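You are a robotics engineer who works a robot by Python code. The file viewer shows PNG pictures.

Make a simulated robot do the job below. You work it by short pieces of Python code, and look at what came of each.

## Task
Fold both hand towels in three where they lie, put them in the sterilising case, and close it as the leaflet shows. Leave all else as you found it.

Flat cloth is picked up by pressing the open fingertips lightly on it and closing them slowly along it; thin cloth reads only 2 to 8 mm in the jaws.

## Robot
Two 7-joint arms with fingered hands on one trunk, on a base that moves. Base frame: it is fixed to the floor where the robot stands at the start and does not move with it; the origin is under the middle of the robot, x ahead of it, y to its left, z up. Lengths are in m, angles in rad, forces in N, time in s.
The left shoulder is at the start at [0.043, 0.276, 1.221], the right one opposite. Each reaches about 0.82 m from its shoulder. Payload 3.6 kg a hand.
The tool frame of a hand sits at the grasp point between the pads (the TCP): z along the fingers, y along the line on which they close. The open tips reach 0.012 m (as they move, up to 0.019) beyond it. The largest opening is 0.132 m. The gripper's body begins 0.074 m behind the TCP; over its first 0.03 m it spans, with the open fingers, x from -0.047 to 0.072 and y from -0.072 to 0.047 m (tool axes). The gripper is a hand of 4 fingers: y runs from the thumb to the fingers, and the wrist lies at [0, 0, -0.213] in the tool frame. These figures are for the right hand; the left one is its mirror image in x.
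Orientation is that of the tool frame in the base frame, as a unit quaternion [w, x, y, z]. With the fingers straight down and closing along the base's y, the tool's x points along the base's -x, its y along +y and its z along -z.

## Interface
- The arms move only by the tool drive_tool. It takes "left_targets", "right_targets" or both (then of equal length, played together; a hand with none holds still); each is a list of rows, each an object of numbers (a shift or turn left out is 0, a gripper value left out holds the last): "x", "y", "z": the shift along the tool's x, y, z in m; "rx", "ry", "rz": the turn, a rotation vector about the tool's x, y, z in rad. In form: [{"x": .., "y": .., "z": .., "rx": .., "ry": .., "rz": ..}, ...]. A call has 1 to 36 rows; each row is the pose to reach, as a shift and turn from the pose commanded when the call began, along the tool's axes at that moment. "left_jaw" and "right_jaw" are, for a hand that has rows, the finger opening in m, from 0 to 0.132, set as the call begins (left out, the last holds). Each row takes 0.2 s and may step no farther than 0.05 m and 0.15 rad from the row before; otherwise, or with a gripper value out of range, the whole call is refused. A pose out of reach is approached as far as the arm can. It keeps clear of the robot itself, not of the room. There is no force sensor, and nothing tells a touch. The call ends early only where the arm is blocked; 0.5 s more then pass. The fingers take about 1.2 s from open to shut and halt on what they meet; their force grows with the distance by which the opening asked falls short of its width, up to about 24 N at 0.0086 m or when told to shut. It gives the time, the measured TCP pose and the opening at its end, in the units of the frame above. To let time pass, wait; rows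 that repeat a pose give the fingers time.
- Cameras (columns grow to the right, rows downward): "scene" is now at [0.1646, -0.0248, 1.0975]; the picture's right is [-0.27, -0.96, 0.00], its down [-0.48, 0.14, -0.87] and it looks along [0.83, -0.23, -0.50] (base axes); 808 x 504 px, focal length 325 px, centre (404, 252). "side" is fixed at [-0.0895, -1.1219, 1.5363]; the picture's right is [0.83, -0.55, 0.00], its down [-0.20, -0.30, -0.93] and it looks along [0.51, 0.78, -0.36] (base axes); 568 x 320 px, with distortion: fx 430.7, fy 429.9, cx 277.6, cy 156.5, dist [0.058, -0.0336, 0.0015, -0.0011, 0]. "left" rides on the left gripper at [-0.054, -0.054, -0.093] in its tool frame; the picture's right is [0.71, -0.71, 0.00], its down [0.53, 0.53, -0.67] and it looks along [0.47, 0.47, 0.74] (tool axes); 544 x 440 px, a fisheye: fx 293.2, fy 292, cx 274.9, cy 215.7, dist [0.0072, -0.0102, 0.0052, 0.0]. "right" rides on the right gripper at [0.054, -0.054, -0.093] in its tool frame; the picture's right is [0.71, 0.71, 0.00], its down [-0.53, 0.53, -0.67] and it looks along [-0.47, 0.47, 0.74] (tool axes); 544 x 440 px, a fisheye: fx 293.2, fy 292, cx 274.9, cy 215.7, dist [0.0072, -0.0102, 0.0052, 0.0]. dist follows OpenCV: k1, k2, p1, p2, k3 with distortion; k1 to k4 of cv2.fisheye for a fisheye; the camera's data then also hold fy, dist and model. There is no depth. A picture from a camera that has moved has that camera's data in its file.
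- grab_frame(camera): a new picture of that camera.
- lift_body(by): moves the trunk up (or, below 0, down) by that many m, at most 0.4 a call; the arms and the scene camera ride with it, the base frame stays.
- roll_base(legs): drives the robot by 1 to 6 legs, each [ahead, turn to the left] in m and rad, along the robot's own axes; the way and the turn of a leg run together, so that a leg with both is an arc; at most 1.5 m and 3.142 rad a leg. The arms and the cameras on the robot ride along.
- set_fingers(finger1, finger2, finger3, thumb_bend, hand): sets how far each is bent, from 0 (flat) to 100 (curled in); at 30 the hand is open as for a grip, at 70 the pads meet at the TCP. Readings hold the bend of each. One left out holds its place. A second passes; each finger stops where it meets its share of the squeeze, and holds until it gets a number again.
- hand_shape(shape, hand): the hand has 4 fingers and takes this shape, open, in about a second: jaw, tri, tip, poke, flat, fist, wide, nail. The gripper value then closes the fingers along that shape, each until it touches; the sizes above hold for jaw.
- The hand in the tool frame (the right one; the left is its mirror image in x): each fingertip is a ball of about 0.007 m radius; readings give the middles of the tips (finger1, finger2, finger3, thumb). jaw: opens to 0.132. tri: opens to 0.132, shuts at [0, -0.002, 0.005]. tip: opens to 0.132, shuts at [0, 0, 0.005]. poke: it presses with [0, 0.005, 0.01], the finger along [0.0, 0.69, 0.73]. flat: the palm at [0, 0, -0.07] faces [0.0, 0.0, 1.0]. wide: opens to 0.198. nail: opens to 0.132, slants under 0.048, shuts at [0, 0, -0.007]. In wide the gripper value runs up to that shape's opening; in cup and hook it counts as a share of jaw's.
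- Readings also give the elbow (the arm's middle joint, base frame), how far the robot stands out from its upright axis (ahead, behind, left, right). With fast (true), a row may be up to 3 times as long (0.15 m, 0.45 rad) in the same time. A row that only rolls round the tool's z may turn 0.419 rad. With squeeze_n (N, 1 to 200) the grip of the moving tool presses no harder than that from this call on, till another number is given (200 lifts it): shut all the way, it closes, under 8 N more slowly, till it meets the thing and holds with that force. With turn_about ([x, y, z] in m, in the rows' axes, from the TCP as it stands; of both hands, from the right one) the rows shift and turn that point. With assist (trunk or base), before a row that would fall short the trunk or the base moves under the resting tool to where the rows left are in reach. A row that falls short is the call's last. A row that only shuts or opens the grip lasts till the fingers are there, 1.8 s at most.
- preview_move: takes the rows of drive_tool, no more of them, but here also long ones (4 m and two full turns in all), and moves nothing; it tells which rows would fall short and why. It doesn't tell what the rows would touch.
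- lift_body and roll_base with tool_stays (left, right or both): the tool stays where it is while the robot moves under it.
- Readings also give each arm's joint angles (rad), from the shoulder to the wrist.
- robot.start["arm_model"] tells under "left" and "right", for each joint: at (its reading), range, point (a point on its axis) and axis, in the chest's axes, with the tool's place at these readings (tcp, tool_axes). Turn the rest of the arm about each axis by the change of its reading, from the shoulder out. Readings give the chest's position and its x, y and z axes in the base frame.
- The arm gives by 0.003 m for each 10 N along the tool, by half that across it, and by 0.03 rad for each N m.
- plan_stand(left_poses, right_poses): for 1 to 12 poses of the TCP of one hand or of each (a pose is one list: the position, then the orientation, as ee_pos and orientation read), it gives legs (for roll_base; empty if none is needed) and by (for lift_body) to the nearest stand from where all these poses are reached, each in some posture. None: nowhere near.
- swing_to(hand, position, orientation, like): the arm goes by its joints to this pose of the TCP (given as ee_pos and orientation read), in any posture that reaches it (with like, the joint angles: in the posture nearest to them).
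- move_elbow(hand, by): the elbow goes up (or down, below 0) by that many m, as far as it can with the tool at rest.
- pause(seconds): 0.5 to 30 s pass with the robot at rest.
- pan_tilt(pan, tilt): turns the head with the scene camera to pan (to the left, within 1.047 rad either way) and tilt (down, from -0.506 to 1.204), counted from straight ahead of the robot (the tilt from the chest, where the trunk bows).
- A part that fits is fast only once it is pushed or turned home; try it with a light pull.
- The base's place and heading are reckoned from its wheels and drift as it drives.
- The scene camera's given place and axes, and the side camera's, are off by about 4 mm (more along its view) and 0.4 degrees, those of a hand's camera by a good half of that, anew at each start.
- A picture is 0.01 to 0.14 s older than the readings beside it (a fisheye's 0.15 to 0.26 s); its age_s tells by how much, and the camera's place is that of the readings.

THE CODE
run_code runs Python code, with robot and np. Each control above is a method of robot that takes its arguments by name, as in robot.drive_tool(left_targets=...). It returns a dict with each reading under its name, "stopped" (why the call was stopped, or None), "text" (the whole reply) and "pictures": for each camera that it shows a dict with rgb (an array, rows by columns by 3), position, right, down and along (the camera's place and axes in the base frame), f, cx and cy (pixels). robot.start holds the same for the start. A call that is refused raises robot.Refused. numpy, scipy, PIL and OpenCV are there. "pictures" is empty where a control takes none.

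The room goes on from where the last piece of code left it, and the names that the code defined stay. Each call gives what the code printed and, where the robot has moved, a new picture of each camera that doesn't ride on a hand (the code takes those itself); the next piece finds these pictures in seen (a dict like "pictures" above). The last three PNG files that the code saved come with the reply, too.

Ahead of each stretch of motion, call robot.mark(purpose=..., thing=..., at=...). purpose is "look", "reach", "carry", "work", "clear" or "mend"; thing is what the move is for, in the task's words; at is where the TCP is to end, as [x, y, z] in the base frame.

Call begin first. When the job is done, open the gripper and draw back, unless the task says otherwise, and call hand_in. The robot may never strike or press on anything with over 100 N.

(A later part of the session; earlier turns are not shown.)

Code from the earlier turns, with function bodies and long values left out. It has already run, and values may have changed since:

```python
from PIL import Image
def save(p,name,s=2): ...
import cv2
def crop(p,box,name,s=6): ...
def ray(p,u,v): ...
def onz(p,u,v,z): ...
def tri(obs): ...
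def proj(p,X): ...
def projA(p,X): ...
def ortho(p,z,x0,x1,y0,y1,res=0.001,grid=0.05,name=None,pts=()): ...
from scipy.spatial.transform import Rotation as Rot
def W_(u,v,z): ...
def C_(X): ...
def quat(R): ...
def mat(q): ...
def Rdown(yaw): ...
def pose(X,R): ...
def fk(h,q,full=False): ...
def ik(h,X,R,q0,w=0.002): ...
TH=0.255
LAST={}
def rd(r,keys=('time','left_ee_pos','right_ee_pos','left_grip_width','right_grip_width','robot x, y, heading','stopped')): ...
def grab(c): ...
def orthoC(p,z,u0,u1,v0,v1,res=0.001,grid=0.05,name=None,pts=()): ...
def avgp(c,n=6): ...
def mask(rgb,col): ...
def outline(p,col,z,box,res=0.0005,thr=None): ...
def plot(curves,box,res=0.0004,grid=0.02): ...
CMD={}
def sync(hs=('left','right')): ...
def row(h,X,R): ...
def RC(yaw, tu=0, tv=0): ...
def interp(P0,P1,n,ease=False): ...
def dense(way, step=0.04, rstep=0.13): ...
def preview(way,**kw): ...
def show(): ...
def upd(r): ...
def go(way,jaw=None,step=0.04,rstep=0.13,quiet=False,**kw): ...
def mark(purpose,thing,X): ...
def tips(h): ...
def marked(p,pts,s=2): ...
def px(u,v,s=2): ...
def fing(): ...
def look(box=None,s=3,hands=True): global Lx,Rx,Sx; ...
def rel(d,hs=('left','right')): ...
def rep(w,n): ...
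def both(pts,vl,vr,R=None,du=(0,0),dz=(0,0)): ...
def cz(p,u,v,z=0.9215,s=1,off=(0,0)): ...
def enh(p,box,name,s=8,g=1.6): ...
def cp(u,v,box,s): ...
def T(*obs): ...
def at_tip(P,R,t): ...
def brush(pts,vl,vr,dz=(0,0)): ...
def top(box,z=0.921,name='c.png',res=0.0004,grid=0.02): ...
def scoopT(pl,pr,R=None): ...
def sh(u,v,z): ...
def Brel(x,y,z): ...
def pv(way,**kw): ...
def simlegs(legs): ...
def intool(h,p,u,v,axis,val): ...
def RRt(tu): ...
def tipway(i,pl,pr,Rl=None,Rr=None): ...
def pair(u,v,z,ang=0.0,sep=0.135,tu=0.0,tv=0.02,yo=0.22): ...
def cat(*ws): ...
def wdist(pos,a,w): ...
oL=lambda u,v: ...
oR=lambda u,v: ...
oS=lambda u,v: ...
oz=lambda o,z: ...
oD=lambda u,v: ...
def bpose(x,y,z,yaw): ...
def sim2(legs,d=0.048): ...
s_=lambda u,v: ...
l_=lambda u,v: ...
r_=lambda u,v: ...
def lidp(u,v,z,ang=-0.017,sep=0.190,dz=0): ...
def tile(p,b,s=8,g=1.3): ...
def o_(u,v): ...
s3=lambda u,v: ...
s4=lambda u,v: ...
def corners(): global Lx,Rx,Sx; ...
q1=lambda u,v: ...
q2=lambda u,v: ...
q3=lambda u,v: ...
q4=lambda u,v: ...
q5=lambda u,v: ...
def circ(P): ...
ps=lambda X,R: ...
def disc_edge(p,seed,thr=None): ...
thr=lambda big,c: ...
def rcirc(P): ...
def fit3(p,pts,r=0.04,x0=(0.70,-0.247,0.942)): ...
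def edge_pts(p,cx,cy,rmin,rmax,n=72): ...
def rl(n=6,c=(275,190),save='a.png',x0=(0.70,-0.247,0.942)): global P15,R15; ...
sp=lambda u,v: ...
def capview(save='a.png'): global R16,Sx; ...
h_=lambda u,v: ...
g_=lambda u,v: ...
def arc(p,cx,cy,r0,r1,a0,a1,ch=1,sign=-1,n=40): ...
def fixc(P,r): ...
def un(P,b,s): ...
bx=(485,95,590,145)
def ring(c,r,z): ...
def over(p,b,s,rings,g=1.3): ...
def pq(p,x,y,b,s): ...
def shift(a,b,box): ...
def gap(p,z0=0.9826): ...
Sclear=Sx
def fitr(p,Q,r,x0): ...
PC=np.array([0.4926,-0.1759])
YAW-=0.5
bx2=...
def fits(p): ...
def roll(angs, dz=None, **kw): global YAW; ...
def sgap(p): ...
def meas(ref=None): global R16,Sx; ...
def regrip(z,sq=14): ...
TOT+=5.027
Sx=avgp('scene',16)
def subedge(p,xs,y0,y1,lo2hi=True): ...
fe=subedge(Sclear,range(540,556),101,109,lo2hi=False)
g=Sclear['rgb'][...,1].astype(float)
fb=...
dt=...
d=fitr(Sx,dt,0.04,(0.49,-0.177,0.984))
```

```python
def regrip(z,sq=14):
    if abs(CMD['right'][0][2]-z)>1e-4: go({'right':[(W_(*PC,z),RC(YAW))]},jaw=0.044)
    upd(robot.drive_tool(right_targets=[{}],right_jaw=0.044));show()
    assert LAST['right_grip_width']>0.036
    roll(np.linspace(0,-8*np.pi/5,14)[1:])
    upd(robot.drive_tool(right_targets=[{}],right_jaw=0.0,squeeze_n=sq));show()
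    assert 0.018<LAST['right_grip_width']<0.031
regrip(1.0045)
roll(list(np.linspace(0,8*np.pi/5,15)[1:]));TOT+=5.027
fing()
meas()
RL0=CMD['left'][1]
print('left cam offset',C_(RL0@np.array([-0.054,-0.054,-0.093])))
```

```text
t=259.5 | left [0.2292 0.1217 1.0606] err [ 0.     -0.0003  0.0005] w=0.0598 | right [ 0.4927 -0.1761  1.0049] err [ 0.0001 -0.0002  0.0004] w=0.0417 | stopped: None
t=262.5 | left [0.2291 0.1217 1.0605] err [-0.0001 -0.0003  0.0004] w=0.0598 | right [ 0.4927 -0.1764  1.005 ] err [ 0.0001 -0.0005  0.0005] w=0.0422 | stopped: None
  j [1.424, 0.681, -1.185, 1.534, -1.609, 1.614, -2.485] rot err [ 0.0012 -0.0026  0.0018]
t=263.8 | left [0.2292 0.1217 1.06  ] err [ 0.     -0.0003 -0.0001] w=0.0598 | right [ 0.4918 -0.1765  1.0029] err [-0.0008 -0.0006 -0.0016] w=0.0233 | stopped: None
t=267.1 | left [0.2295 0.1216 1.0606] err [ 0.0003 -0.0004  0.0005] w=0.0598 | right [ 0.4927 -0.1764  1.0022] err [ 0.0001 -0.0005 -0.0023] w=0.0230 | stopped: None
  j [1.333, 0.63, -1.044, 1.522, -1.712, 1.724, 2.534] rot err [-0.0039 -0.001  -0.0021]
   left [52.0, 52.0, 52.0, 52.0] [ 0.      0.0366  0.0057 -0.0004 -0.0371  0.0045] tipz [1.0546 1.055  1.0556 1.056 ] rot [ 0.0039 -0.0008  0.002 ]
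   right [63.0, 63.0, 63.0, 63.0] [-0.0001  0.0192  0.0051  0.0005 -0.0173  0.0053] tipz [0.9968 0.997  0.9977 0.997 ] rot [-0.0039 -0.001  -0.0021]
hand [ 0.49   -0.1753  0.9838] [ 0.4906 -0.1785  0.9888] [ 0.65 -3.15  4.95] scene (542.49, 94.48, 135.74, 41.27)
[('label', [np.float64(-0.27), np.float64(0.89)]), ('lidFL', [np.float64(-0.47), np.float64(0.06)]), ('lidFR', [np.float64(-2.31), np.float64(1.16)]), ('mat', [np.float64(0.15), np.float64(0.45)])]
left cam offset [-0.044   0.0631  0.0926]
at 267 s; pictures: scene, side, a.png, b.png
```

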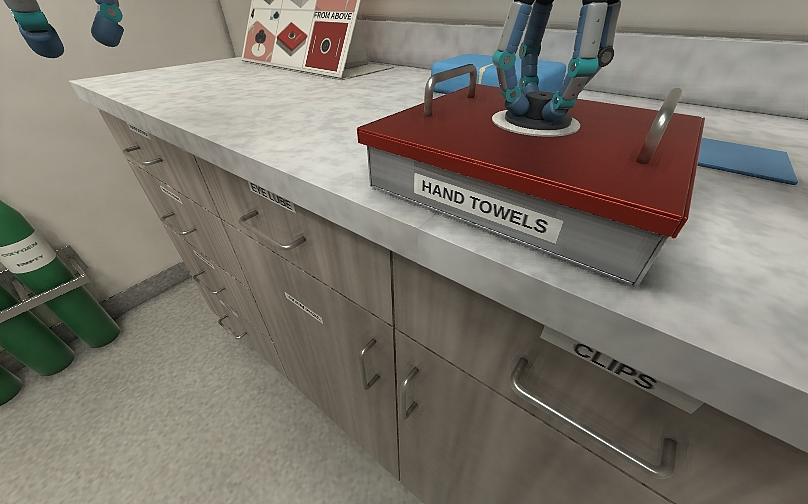

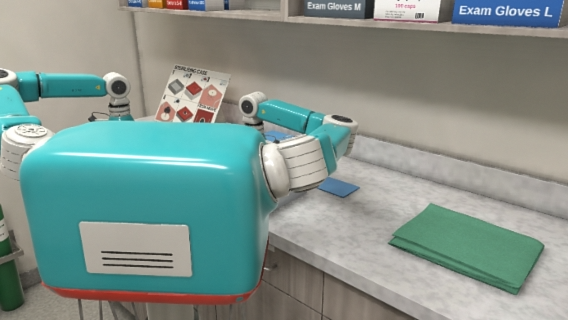

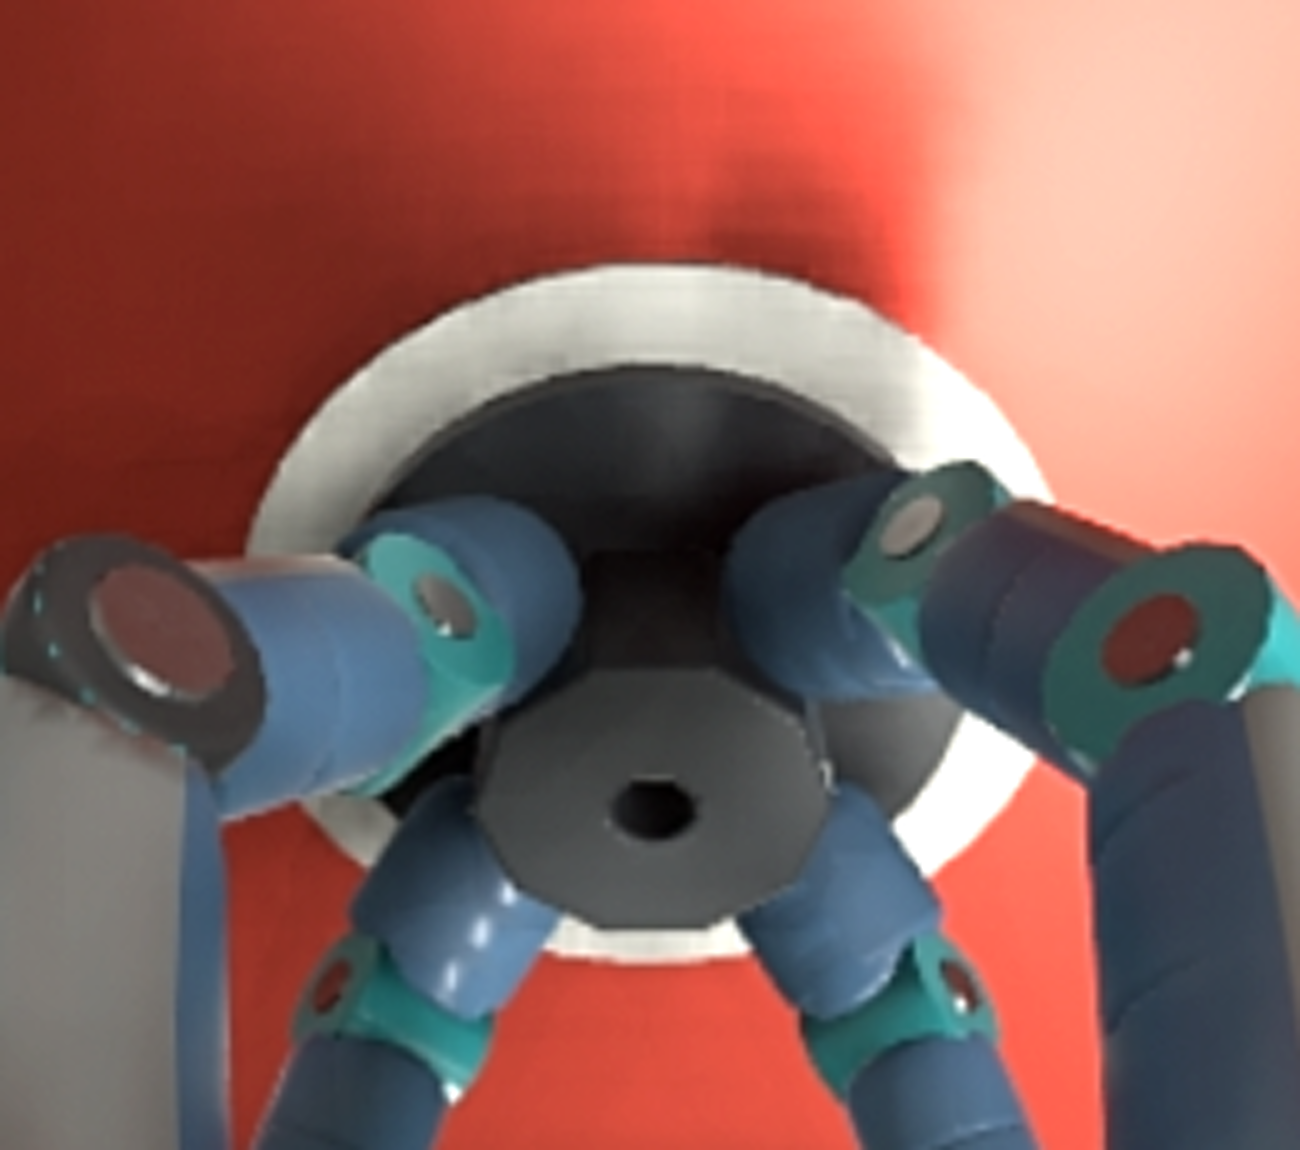

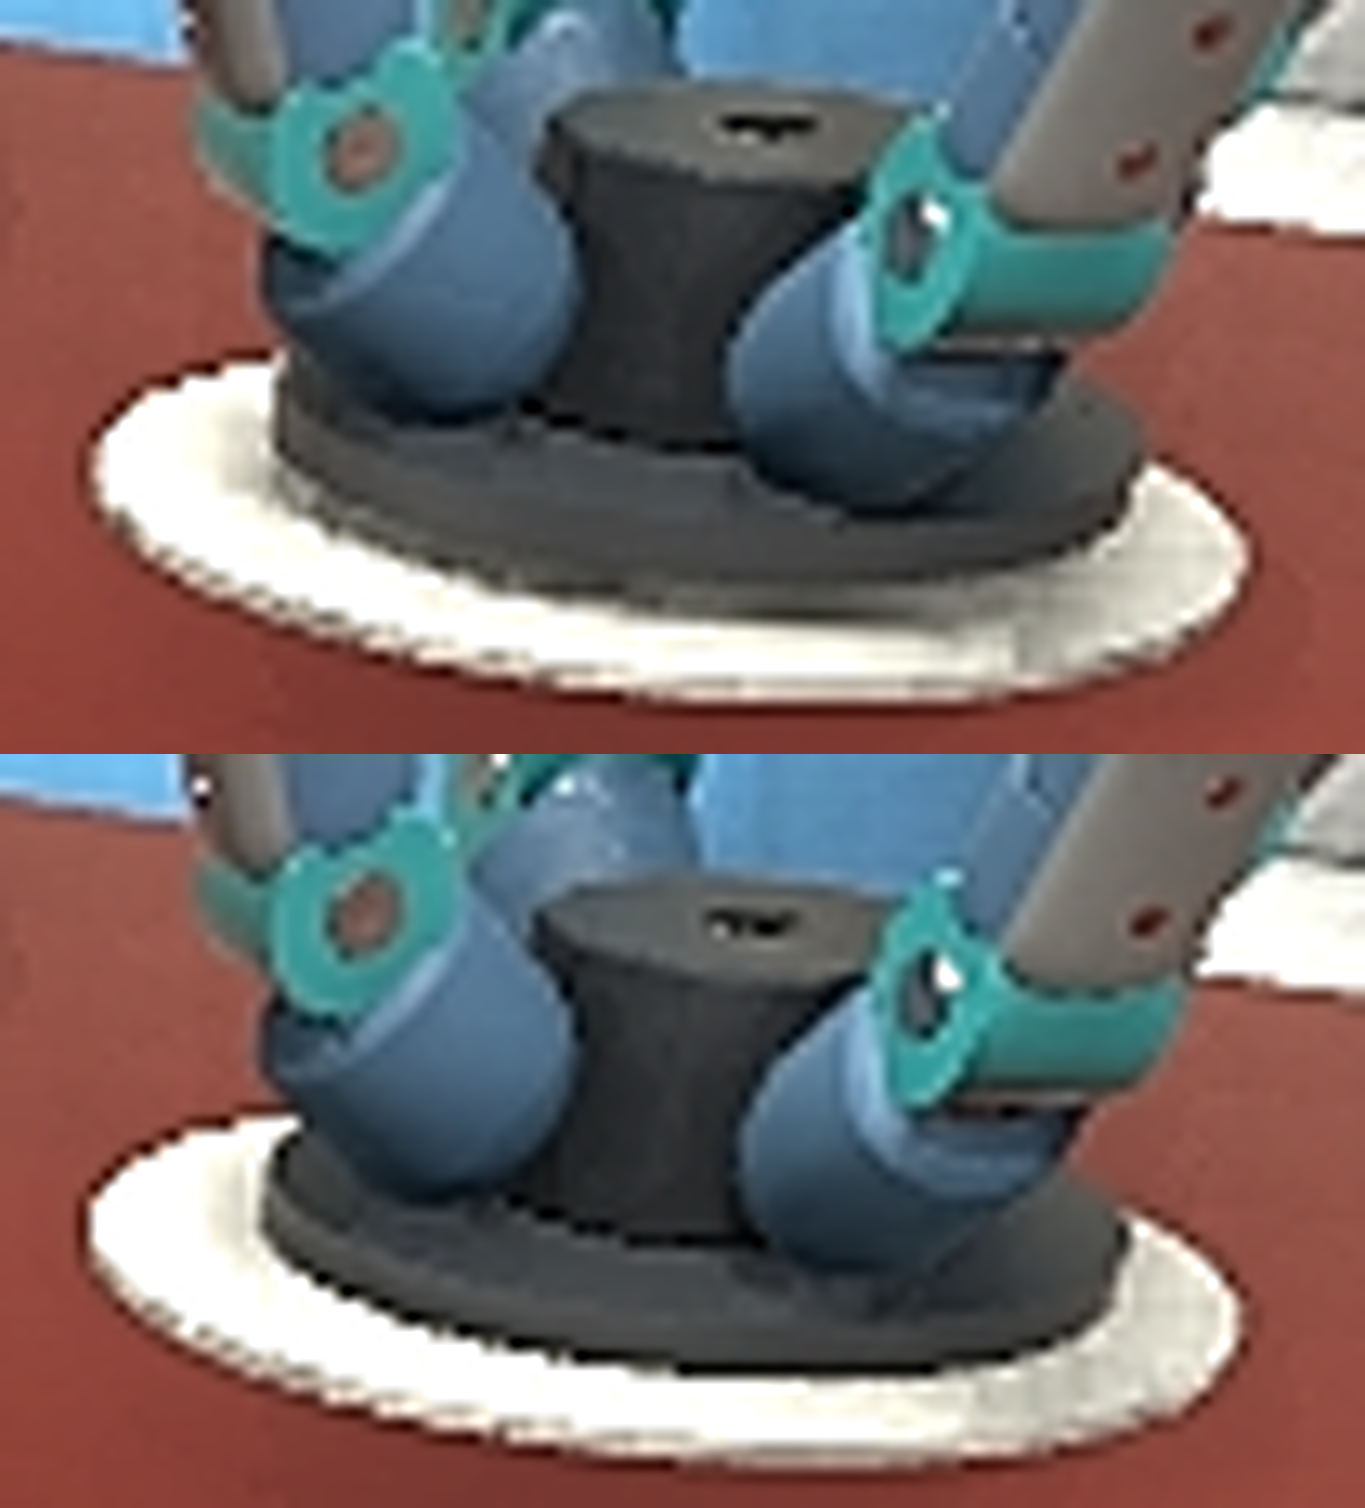

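```python
dvec=W_(0.65,-0.76,0);dvec/=np.linalg.norm(dvec)
ax=np.cross([0,0,-1.0],dvec)
def RLl(t): return Rot.from_rotvec(ax*t).as_matrix()@RL0
LEAN=0.52
print('tool z',C_(RLl(LEAN)[:,2]))
X0=C_(CMD['left'][0]);X1=np.array([0.400,-0.071,1.012])
n=13;ss=np.linspace(0,1,n+1)[1:];ee=ss*ss*(3-2*ss)
lw=[]
for e in ee:
    P_=X0+(X1-X0)*e;P_[2]=X0[2]+(X1[2]-X0[2])*e**3
    lw.append((W_(*P_),RLl(LEAN*e)))
lrows=[row('left',*p) for p in lw]
rrows=[{'rz':float(a)} for a in np.linspace(0,-8*np.pi/5,14)[1:]]
print(robot.preview_move(left_targets=lrows,right_targets=rrows)['text'])
# the clockwise stroke with the left hand down
l2=lrows+[row('left',W_(0.400,-0.071,0.995),RLl(LEAN))]*14
r2=rrows+[{'rz':float(a)} for a in np.linspace(-8*np.pi/5,0,14)]
print(robot.preview_move(left_targets=l2,right_targets=r2)['text'])
print([C_(p[0]).round(3) for p in lw])
```

```text
tool z [ 0.3232 -0.3834 -0.8652]
every row is in reach
left fingertips at the last pose, as now bent (base frame): [[0.374, 0.026, 0.993], [0.408, -0.004, 1.019], [0.442, 0.037, 1.022], [0.407, 0.066, 0.996]]
right fingertips at the last pose, as now bent (base frame): [[0.503, -0.042, 0.999], [0.525, -0.028, 0.999], [0.538, -0.05, 0.999], [0.517, -0.064, 0.999]]
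every row is in reach
left fingertips at the last pose, as now bent (base frame): [[0.374, 0.026, 0.976], [0.408, -0.004, 1.002], [0.442, 0.037, 1.005], [0.407, 0.066, 0.979]]
right fingertips at the last pose, as now bent (base frame): [[0.512, -0.062, 0.999], [0.505, -0.037, 0.999], [0.53, -0.031, 0.999], [0.536, -0.055, 0.999]]
[array([0.232, 0.119, 1.06 ]), array([0.24, 0.11, 1.06]), array([0.252, 0.096, 1.06 ]), array([0.268, 0.078, 1.06 ]), array([0.286, 0.058, 1.058]), array([0.305, 0.037, 1.056]), array([0.324, 0.014, 1.052]), array([ 0.344, -0.007,  1.046]), array([ 0.361, -0.027,  1.038]), array([ 0.377, -0.045,  1.029]), array([ 0.389, -0.059,  1.021]), array([ 0.397, -0.068,  1.014]), array([ 0.4  , -0.071,  1.012])]
at 267 s; pictures: scene, side
```

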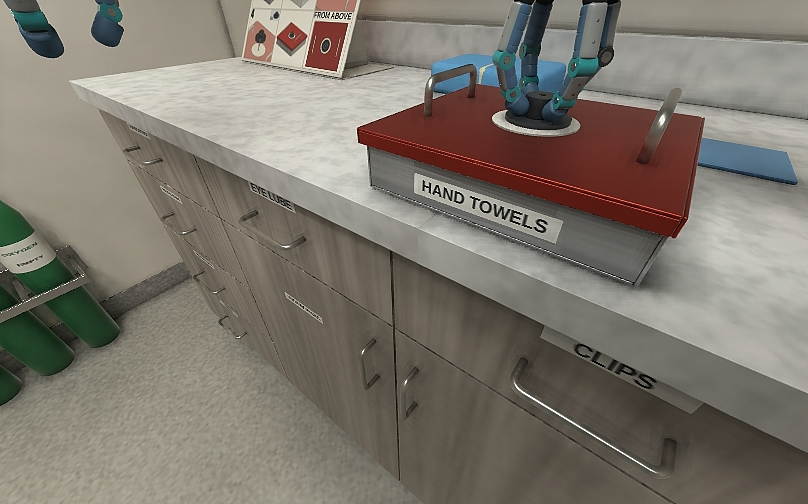

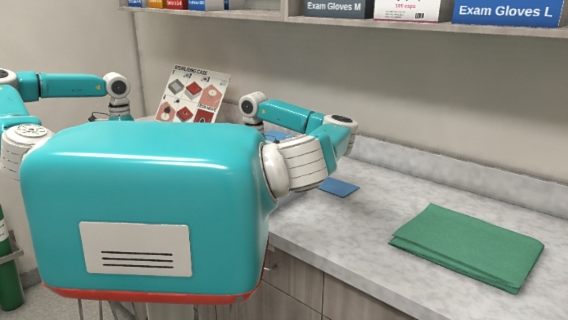

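```python
mark('reach','lid of the sterilising case',W_(0.400,-0.071,0.995))
upd(robot.drive_tool(right_targets=[{}],right_jaw=0.044));show()
assert LAST['right_grip_width']>0.036
r=upd(robot.drive_tool(left_targets=lrows,right_targets=rrows,left_jaw=0.012));print(r.get('stopped'))
CMD['left']=lw[-1];X,R=CMD['right'];CMD['right']=(X,R@Rot.from_rotvec([0,0,-8*np.pi/5]).as_matrix());YAW+=8*np.pi/5
show();fing();print(np.array([C_(t) for t in tips('left')]))
Sx=avgp('scene',6);Lx=avgp('left',4)
crop(Sx,(300,0,720,260),'a.png',4)
Image.fromarray(cv2.resize(Lx['rgb'],None,fx=2,fy=2,interpolation=cv2.INTER_CUBIC)).save('b.png')
```

```text
t=268.2 | left [0.2292 0.1217 1.0605] err [ 0.     -0.0003  0.0004] w=0.0598 | right [ 0.4916 -0.1775  1.0052] err [-0.001  -0.0016  0.0007] w=0.0434 | stopped: None
None
t=271.4 | left [ 0.401  -0.0706  1.0108] err [ 0.001   0.0004 -0.0012] w=0.0101 | right [ 0.4915 -0.1778  1.0056] err [-0.0011 -0.0019  0.0011] w=0.0438 | stopped: None
   left [66.0, 66.0, 66.0, 67.0] [ 0.0001  0.0123  0.0054  0.0003 -0.0135  0.0054] tipz [1.0013 1.0102 1.01   1.0019] rot [-0.0024  0.0039 -0.0015]
   right [57.0, 57.0, 57.0, 57.0] [-0.0008  0.0298  0.0048 -0.0003 -0.0278  0.005 ] tipz [1.0006 1.0009 1.0007 1.0005] rot [ 0.0012 -0.0026 -0.0002]
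[[ 0.392  -0.0724  1.0013]
 [ 0.4    -0.084   1.0102]
 [ 0.4149 -0.0733  1.01  ]
 [ 0.4061 -0.0604  1.0019]]
at 271 s; pictures: scene, side, a.png, b.png
```

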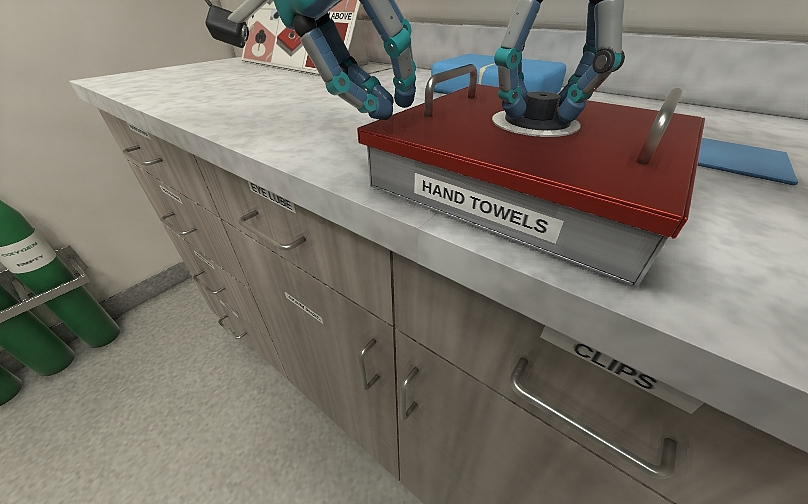

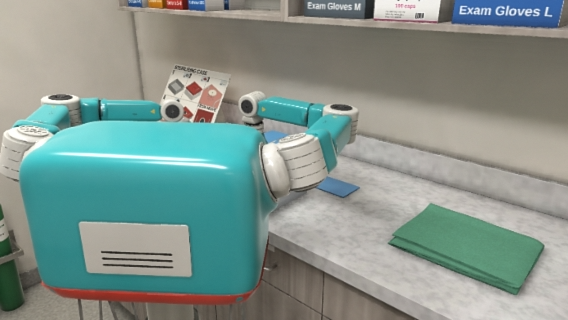

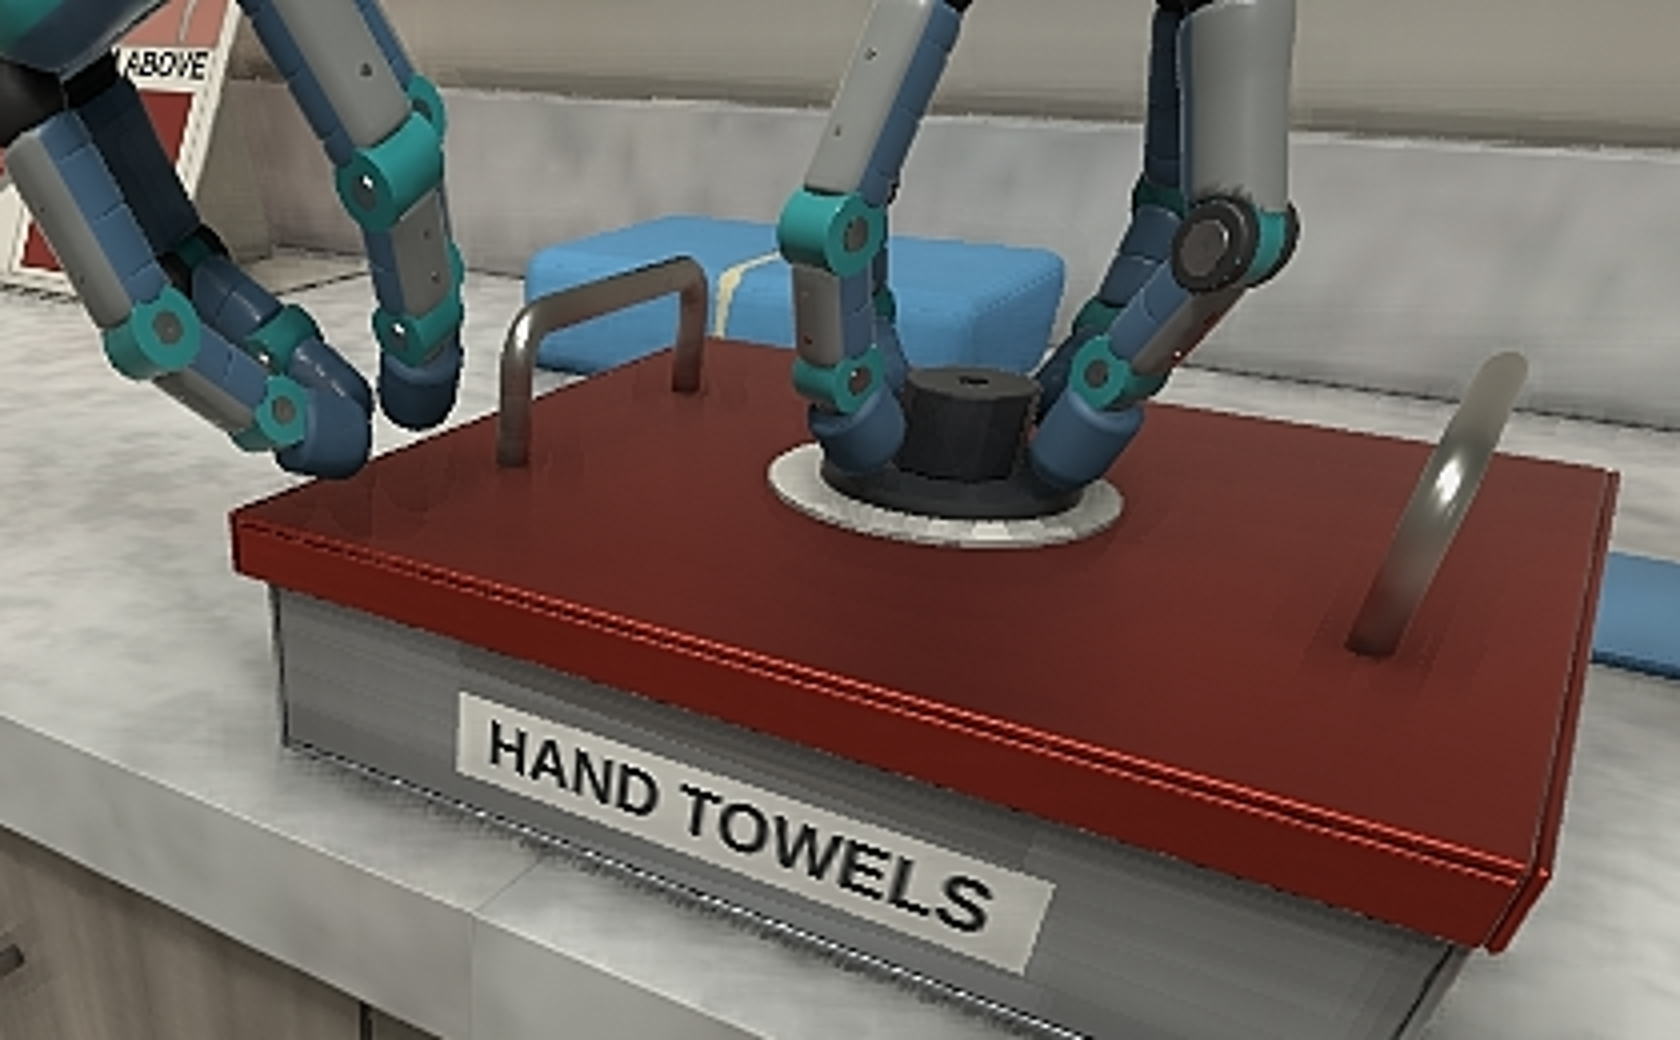

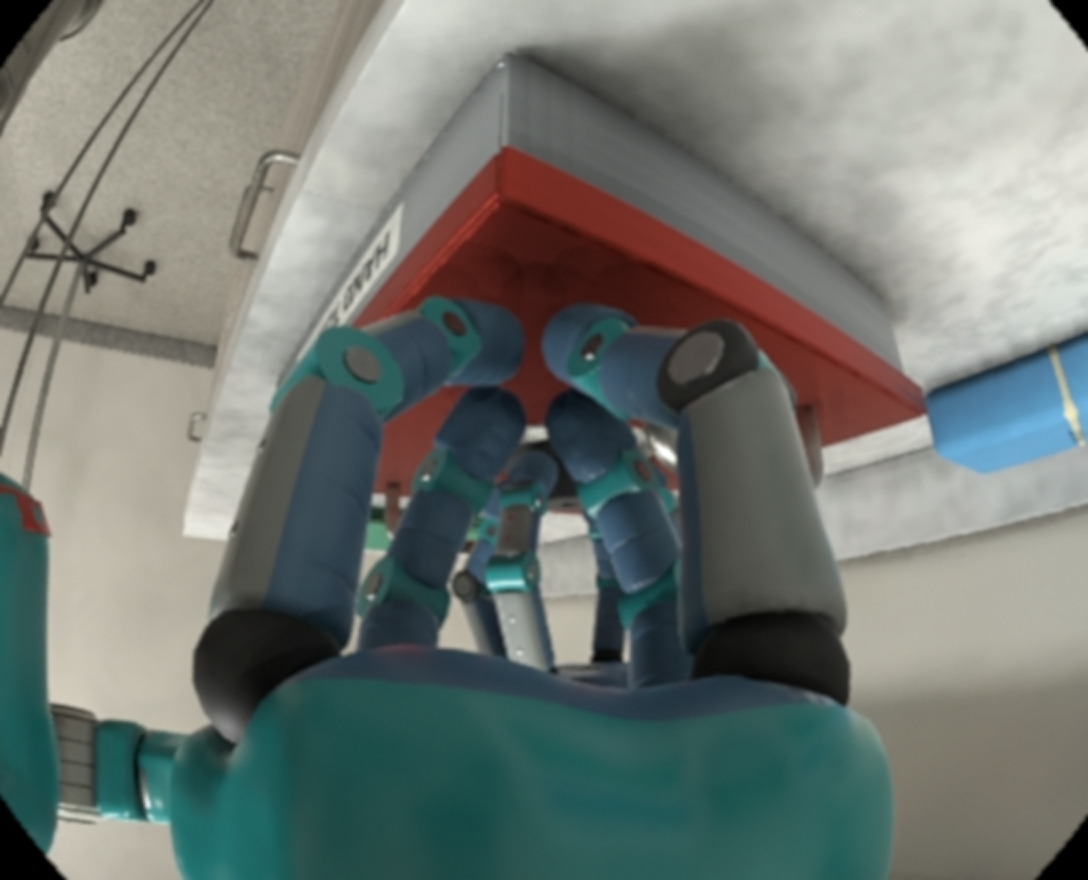

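```python
LP=np.array([0.401,-0.074])
mark('work','filter cap of the sterilising case',W_(*PC,1.002))
go({'left':[(W_(*LP,z),RLl(LEAN)) for z in (1.004,0.999,0.9955)],'right':[(W_(*PC,z),RC(YAW)) for z in (1.0035,1.0025,1.002)]})
upd(robot.drive_tool(right_targets=[{}],right_jaw=0.0,squeeze_n=18));show();fing()
def knob(p):
    # facet phase of the knob in the hand picture (deg, mod 36)
    z=C_(p['position'])[2]-0.0915
    g=p['rgb'].astype(np.float32).mean(2)
    return None
Rk0=avgp('right',4);Sk0=avgp('scene',8)
assert 0.018<LAST['right_grip_width']<0.031
roll(list(np.linspace(0,2.513,8)[1:]));TOT+=2.513
fing()
Sx=avgp('scene',8);R16=avgp('right',4)
Image.fromarray(np.hstack([tile(p,(200,110,360,260),5,1.6) for p in (Rk0,R16)])).save('a.png')
crop(Sx,(300,0,720,300),'b.png',3)
print([(k,shift(Sk0,Sx,bx2[k])[:2]) for k in ('label','lidFR','mat')],sgap(Sx))
```

```text
t=272.5 | left [ 0.4036 -0.0733  0.9985] err [0.0026 0.0007 0.003 ] w=0.0104 | right [ 0.4931 -0.1766  1.0026] err [ 0.0005 -0.0007  0.0006] w=0.0438 | stopped: None
t=274.1 | left [ 0.4021 -0.0737  0.9985] err [0.0011 0.0003 0.003 ] w=0.0115 | right [ 0.4924 -0.1759  1.0022] err [-0.0002  0.      0.0002] w=0.0254 | stopped: None
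   left [67.0, 66.0, 66.0, 67.0] [ 0.0001  0.0123  0.0054 -0.0001 -0.0119  0.0054] tipz [0.9897 0.9978 0.9978 0.99  ] rot [-0.0022 -0.0048 -0.0017]
   right [63.0, 63.0, 63.0, 62.0] [-0.0001  0.0187  0.0038  0.0001 -0.0173  0.0034] tipz [0.9971 0.9984 0.9973 0.9988] rot [-0.0007 -0.0019 -0.0002]
t=276.1 | left [ 0.4019 -0.0741  0.9988] err [ 0.0009 -0.0001  0.0033] w=0.0118 | right [ 0.4922 -0.1761  1.0015] err [-0.0004 -0.0002 -0.0005] w=0.0256 | stopped: None
  j [1.391, 0.661, -1.143, 1.525, -1.644, 1.646, 0.028] rot err [-0.0001 -0.002   0.0024]
   left [67.0, 66.0, 66.0, 66.0] [ 0.0001  0.0123  0.0054  0.     -0.0125  0.0048] tipz [0.9896 0.9981 0.9981 0.9906] rot [-0.0019 -0.0052 -0.0036]
   right [63.0, 63.0, 63.0, 62.0] [-0.0001  0.0187  0.0038 -0.0004 -0.0184  0.004 ] tipz [0.9964 0.9977 0.9966 0.9975] rot [-0.0001 -0.002   0.0024]
[('label', array([ 0.31, -1.15])), ('lidFR', array([ 1.22, -0.76])), ('mat', array([ 0.66, -0.9 ]))] (538.01, 85.14, 135.2, 50.06)
at 276 s; pictures: scene, side, a.png, b.png
```

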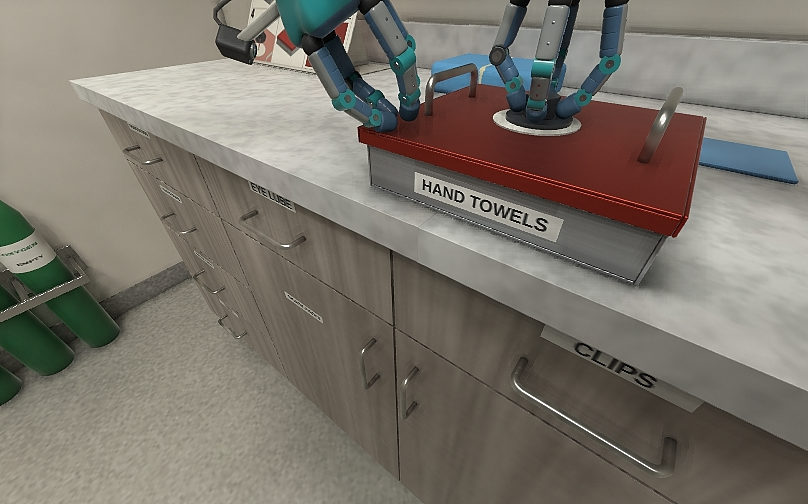

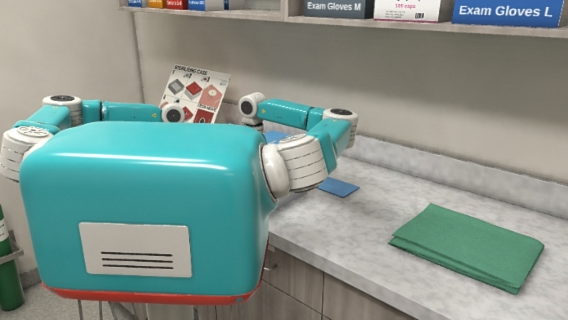

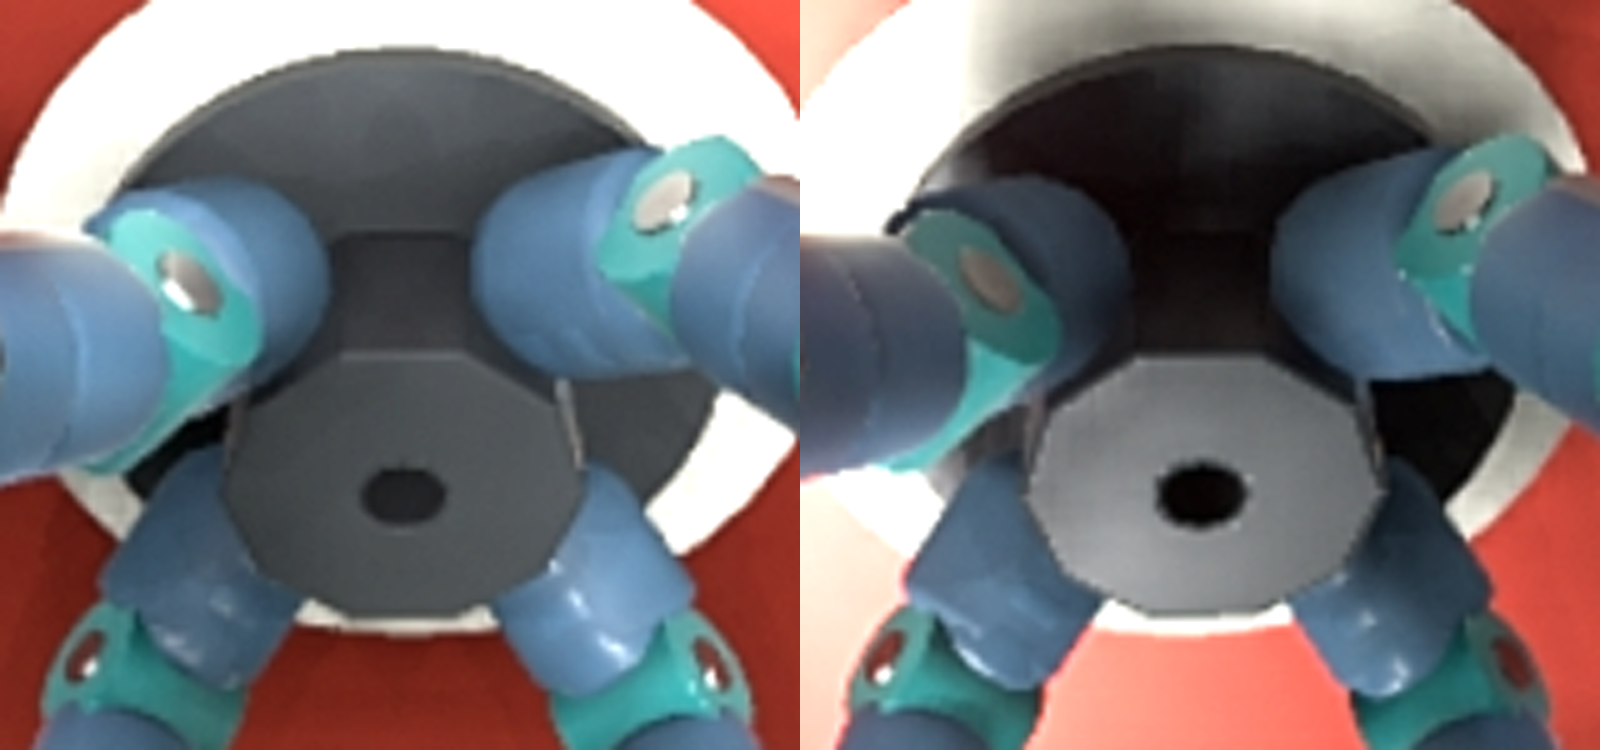

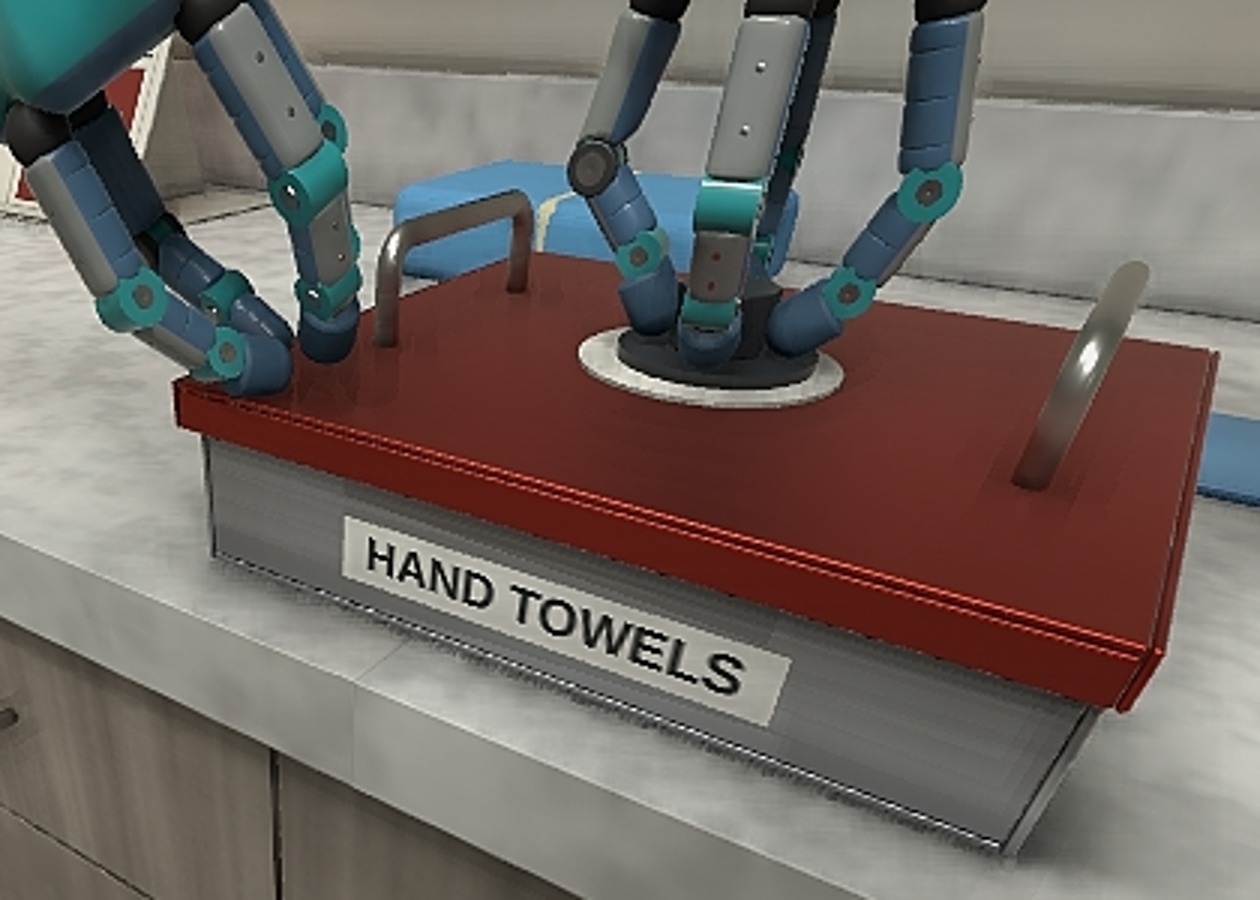

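```python
def chk():
    global Sx,R16
    fing()
    Sx=avgp('scene',8);R16=avgp('right',4)
    Image.fromarray(np.hstack([tile(p,(200,110,360,260),5,1.6) for p in (Rk0,R16)])).save('a.png')
    crop(Sx,(300,0,720,300),'b.png',3)
    print([(k,shift(Sk0,Sx,bx2[k])[:2]) for k in ('label','lidFR','mat')],sgap(Sx),*fits(R16))
roll([0.3,0.6,0.85,1.1,1.3,1.45,1.55]);TOT+=1.55
chk()
```

```text
t=277.9 | left [ 0.4034 -0.0748  0.9995] err [ 0.0024 -0.0008  0.004 ] w=0.0116 | right [ 0.4935 -0.1772  1.0004] err [ 0.0009 -0.0013 -0.0016] w=0.0256 | stopped: None
  j [1.365, 0.649, -1.093, 1.525, -1.676, 1.686, 1.573] rot err [-0.0001 -0.0028  0.0016]
   left [66.0, 66.0, 66.0, 66.0] [ 0.0001  0.0123  0.0054  0.     -0.0125  0.0048] tipz [0.9903 0.9988 0.9987 0.9913] rot [-0.0014 -0.0026 -0.0021]
   right [63.0, 63.0, 63.0, 62.0] [-0.0001  0.0187  0.0038 -0.0004 -0.0184  0.004 ] tipz [0.9953 0.9965 0.9955 0.9965] rot [-0.0001 -0.0028  0.0016]
[('label', array([ 0.64, -4.04])), ('lidFR', array([ 1.92, -0.95])), ('mat', array([ 2.6 , -3.24]))] (549.48, 97.97, 131.92, 33.95) [ 0.4891 -0.1766  0.9837] [ 0.4915 -0.1794  0.9885] [ 2.37 -2.73  4.76]
at 278 s; pictures: scene, side, a.png, b.png
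```

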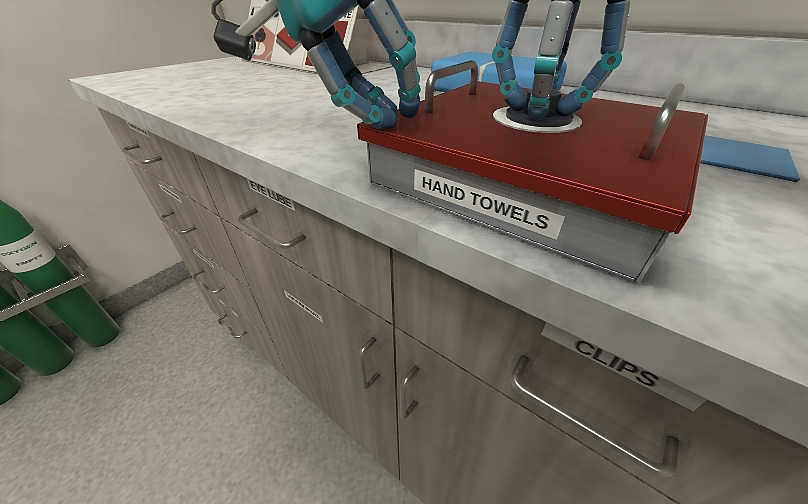

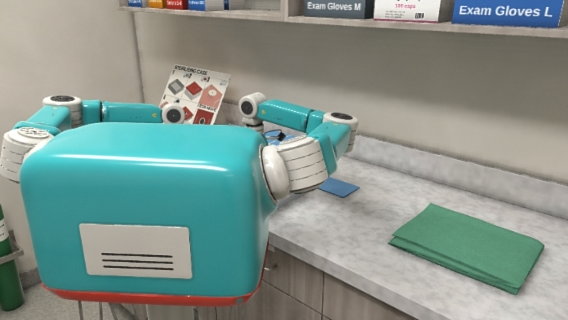

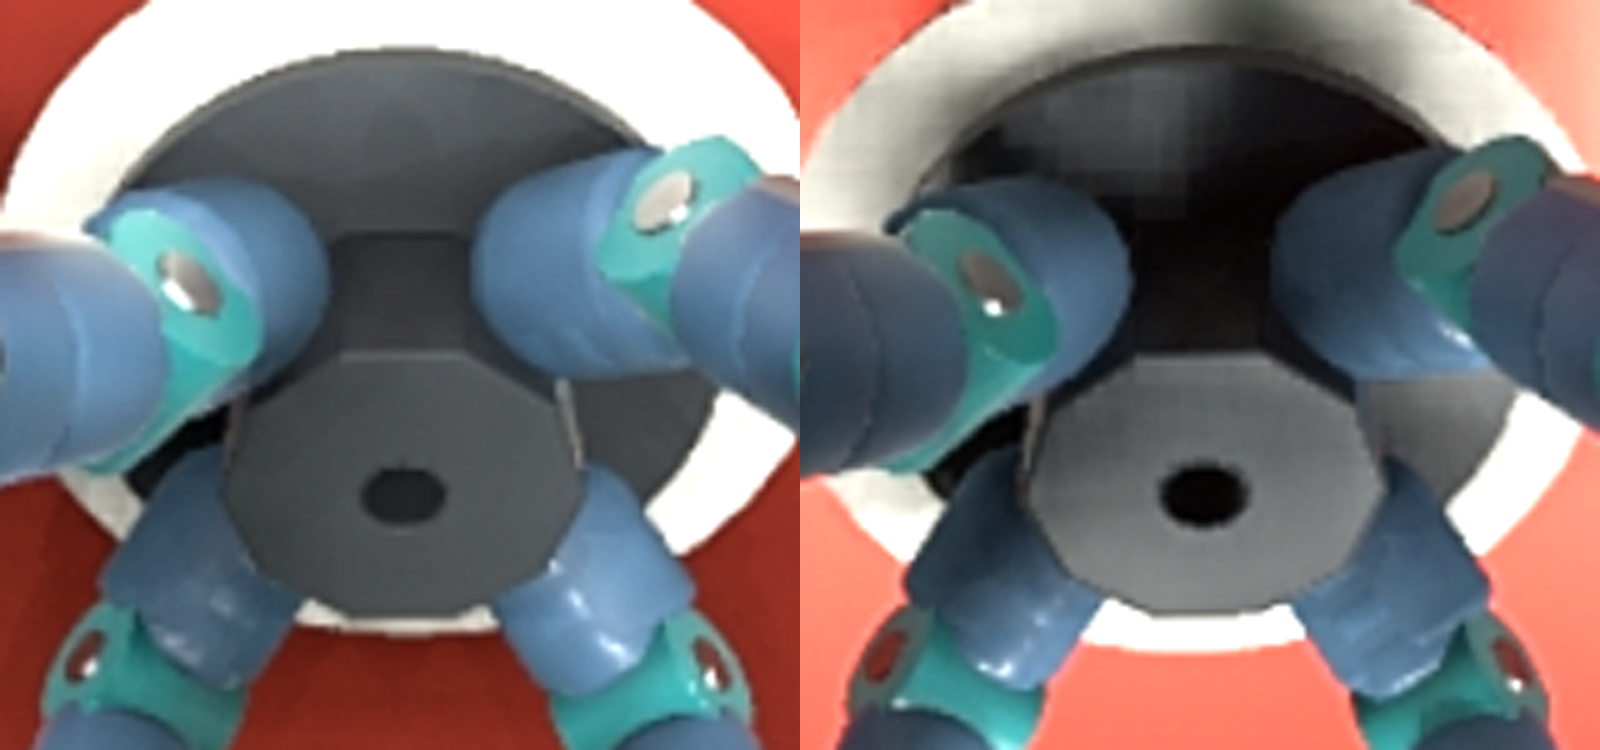

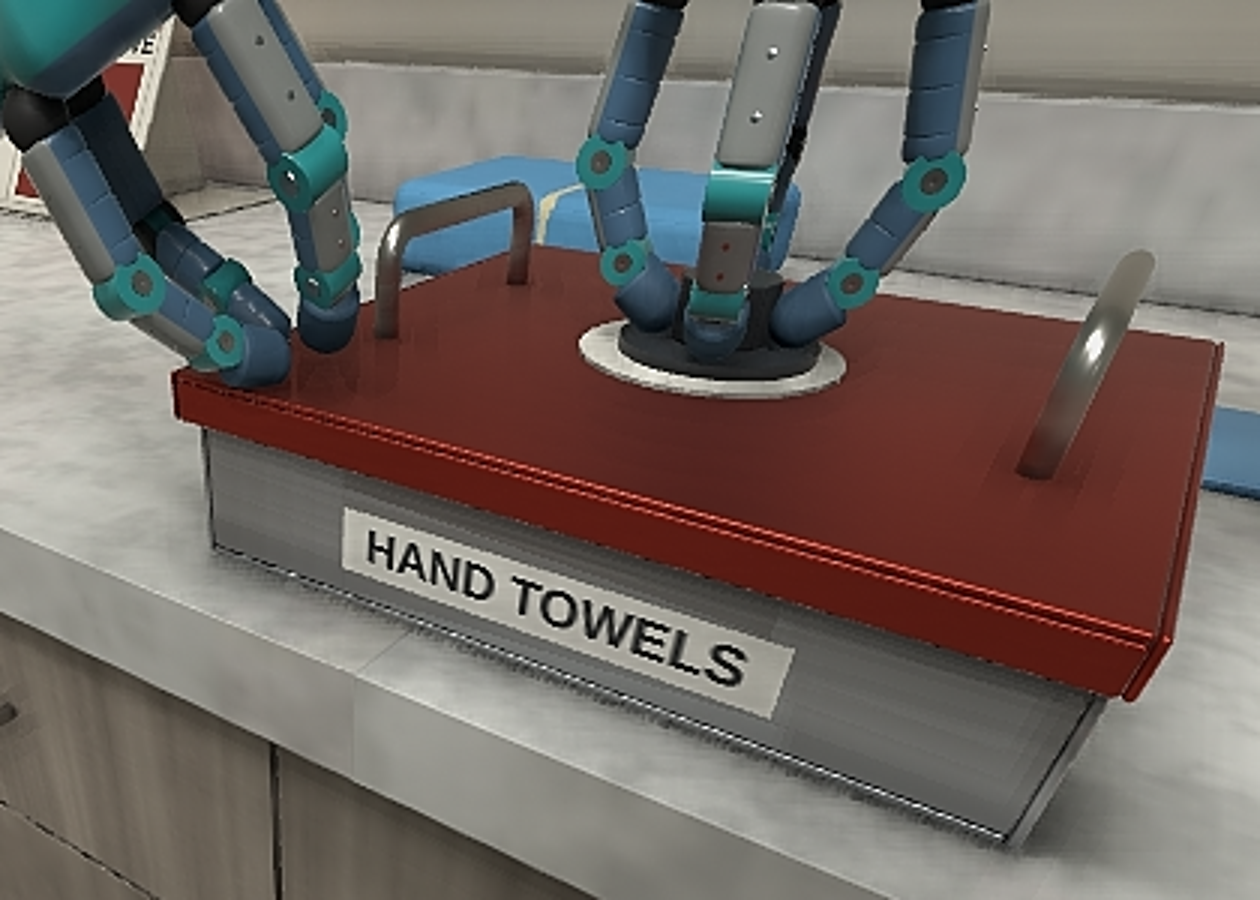

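```python
a=YAW-np.pi/4
roll([0.25,0.5,0.7,0.85,a]);TOT+=a;print(TOT)
chk()
Image.fromarray(tile(Sx,(485,82,590,140),13,1.5)).save('c.png')
```

```text
t=279.3 | left [ 0.403  -0.0731  1.    ] err [0.002  0.0009 0.0045] w=0.0109 | right [ 0.4914 -0.1768  1.0015] err [-0.0012 -0.0009 -0.0005] w=0.0256 | stopped: None
  j [1.323, 0.627, -1.037, 1.527, -1.724, 1.73, 2.52] rot err [-0.0033 -0.003   0.0185]
20.107548245743672
   left [66.0, 66.0, 66.0, 67.0] [ 0.0001  0.0123  0.0054 -0.0002 -0.013   0.0063] tipz [0.9894 0.9993 0.9993 0.9903] rot [ 0.0007 -0.0057 -0.0052]
   right [63.0, 63.0, 64.0, 62.0] [-0.0001  0.0187  0.0038 -0.0004 -0.0184  0.004 ] tipz [0.9967 0.9976 0.9968 0.9976] rot [-0.0033 -0.003   0.0185]
[('label', array([-2.67,  0.28])), ('lidFR', array([-2.33, -1.71])), ('mat', array([-0.09, -0.28]))] (543.14, 95.94, 136.41, 40.47) [ 0.4874 -0.1779  0.9832] [ 0.4882 -0.1811  0.988 ] [ 0.86 -3.16  4.76]
at 279 s; pictures: scene, side, a.png, b.png, c.png
```

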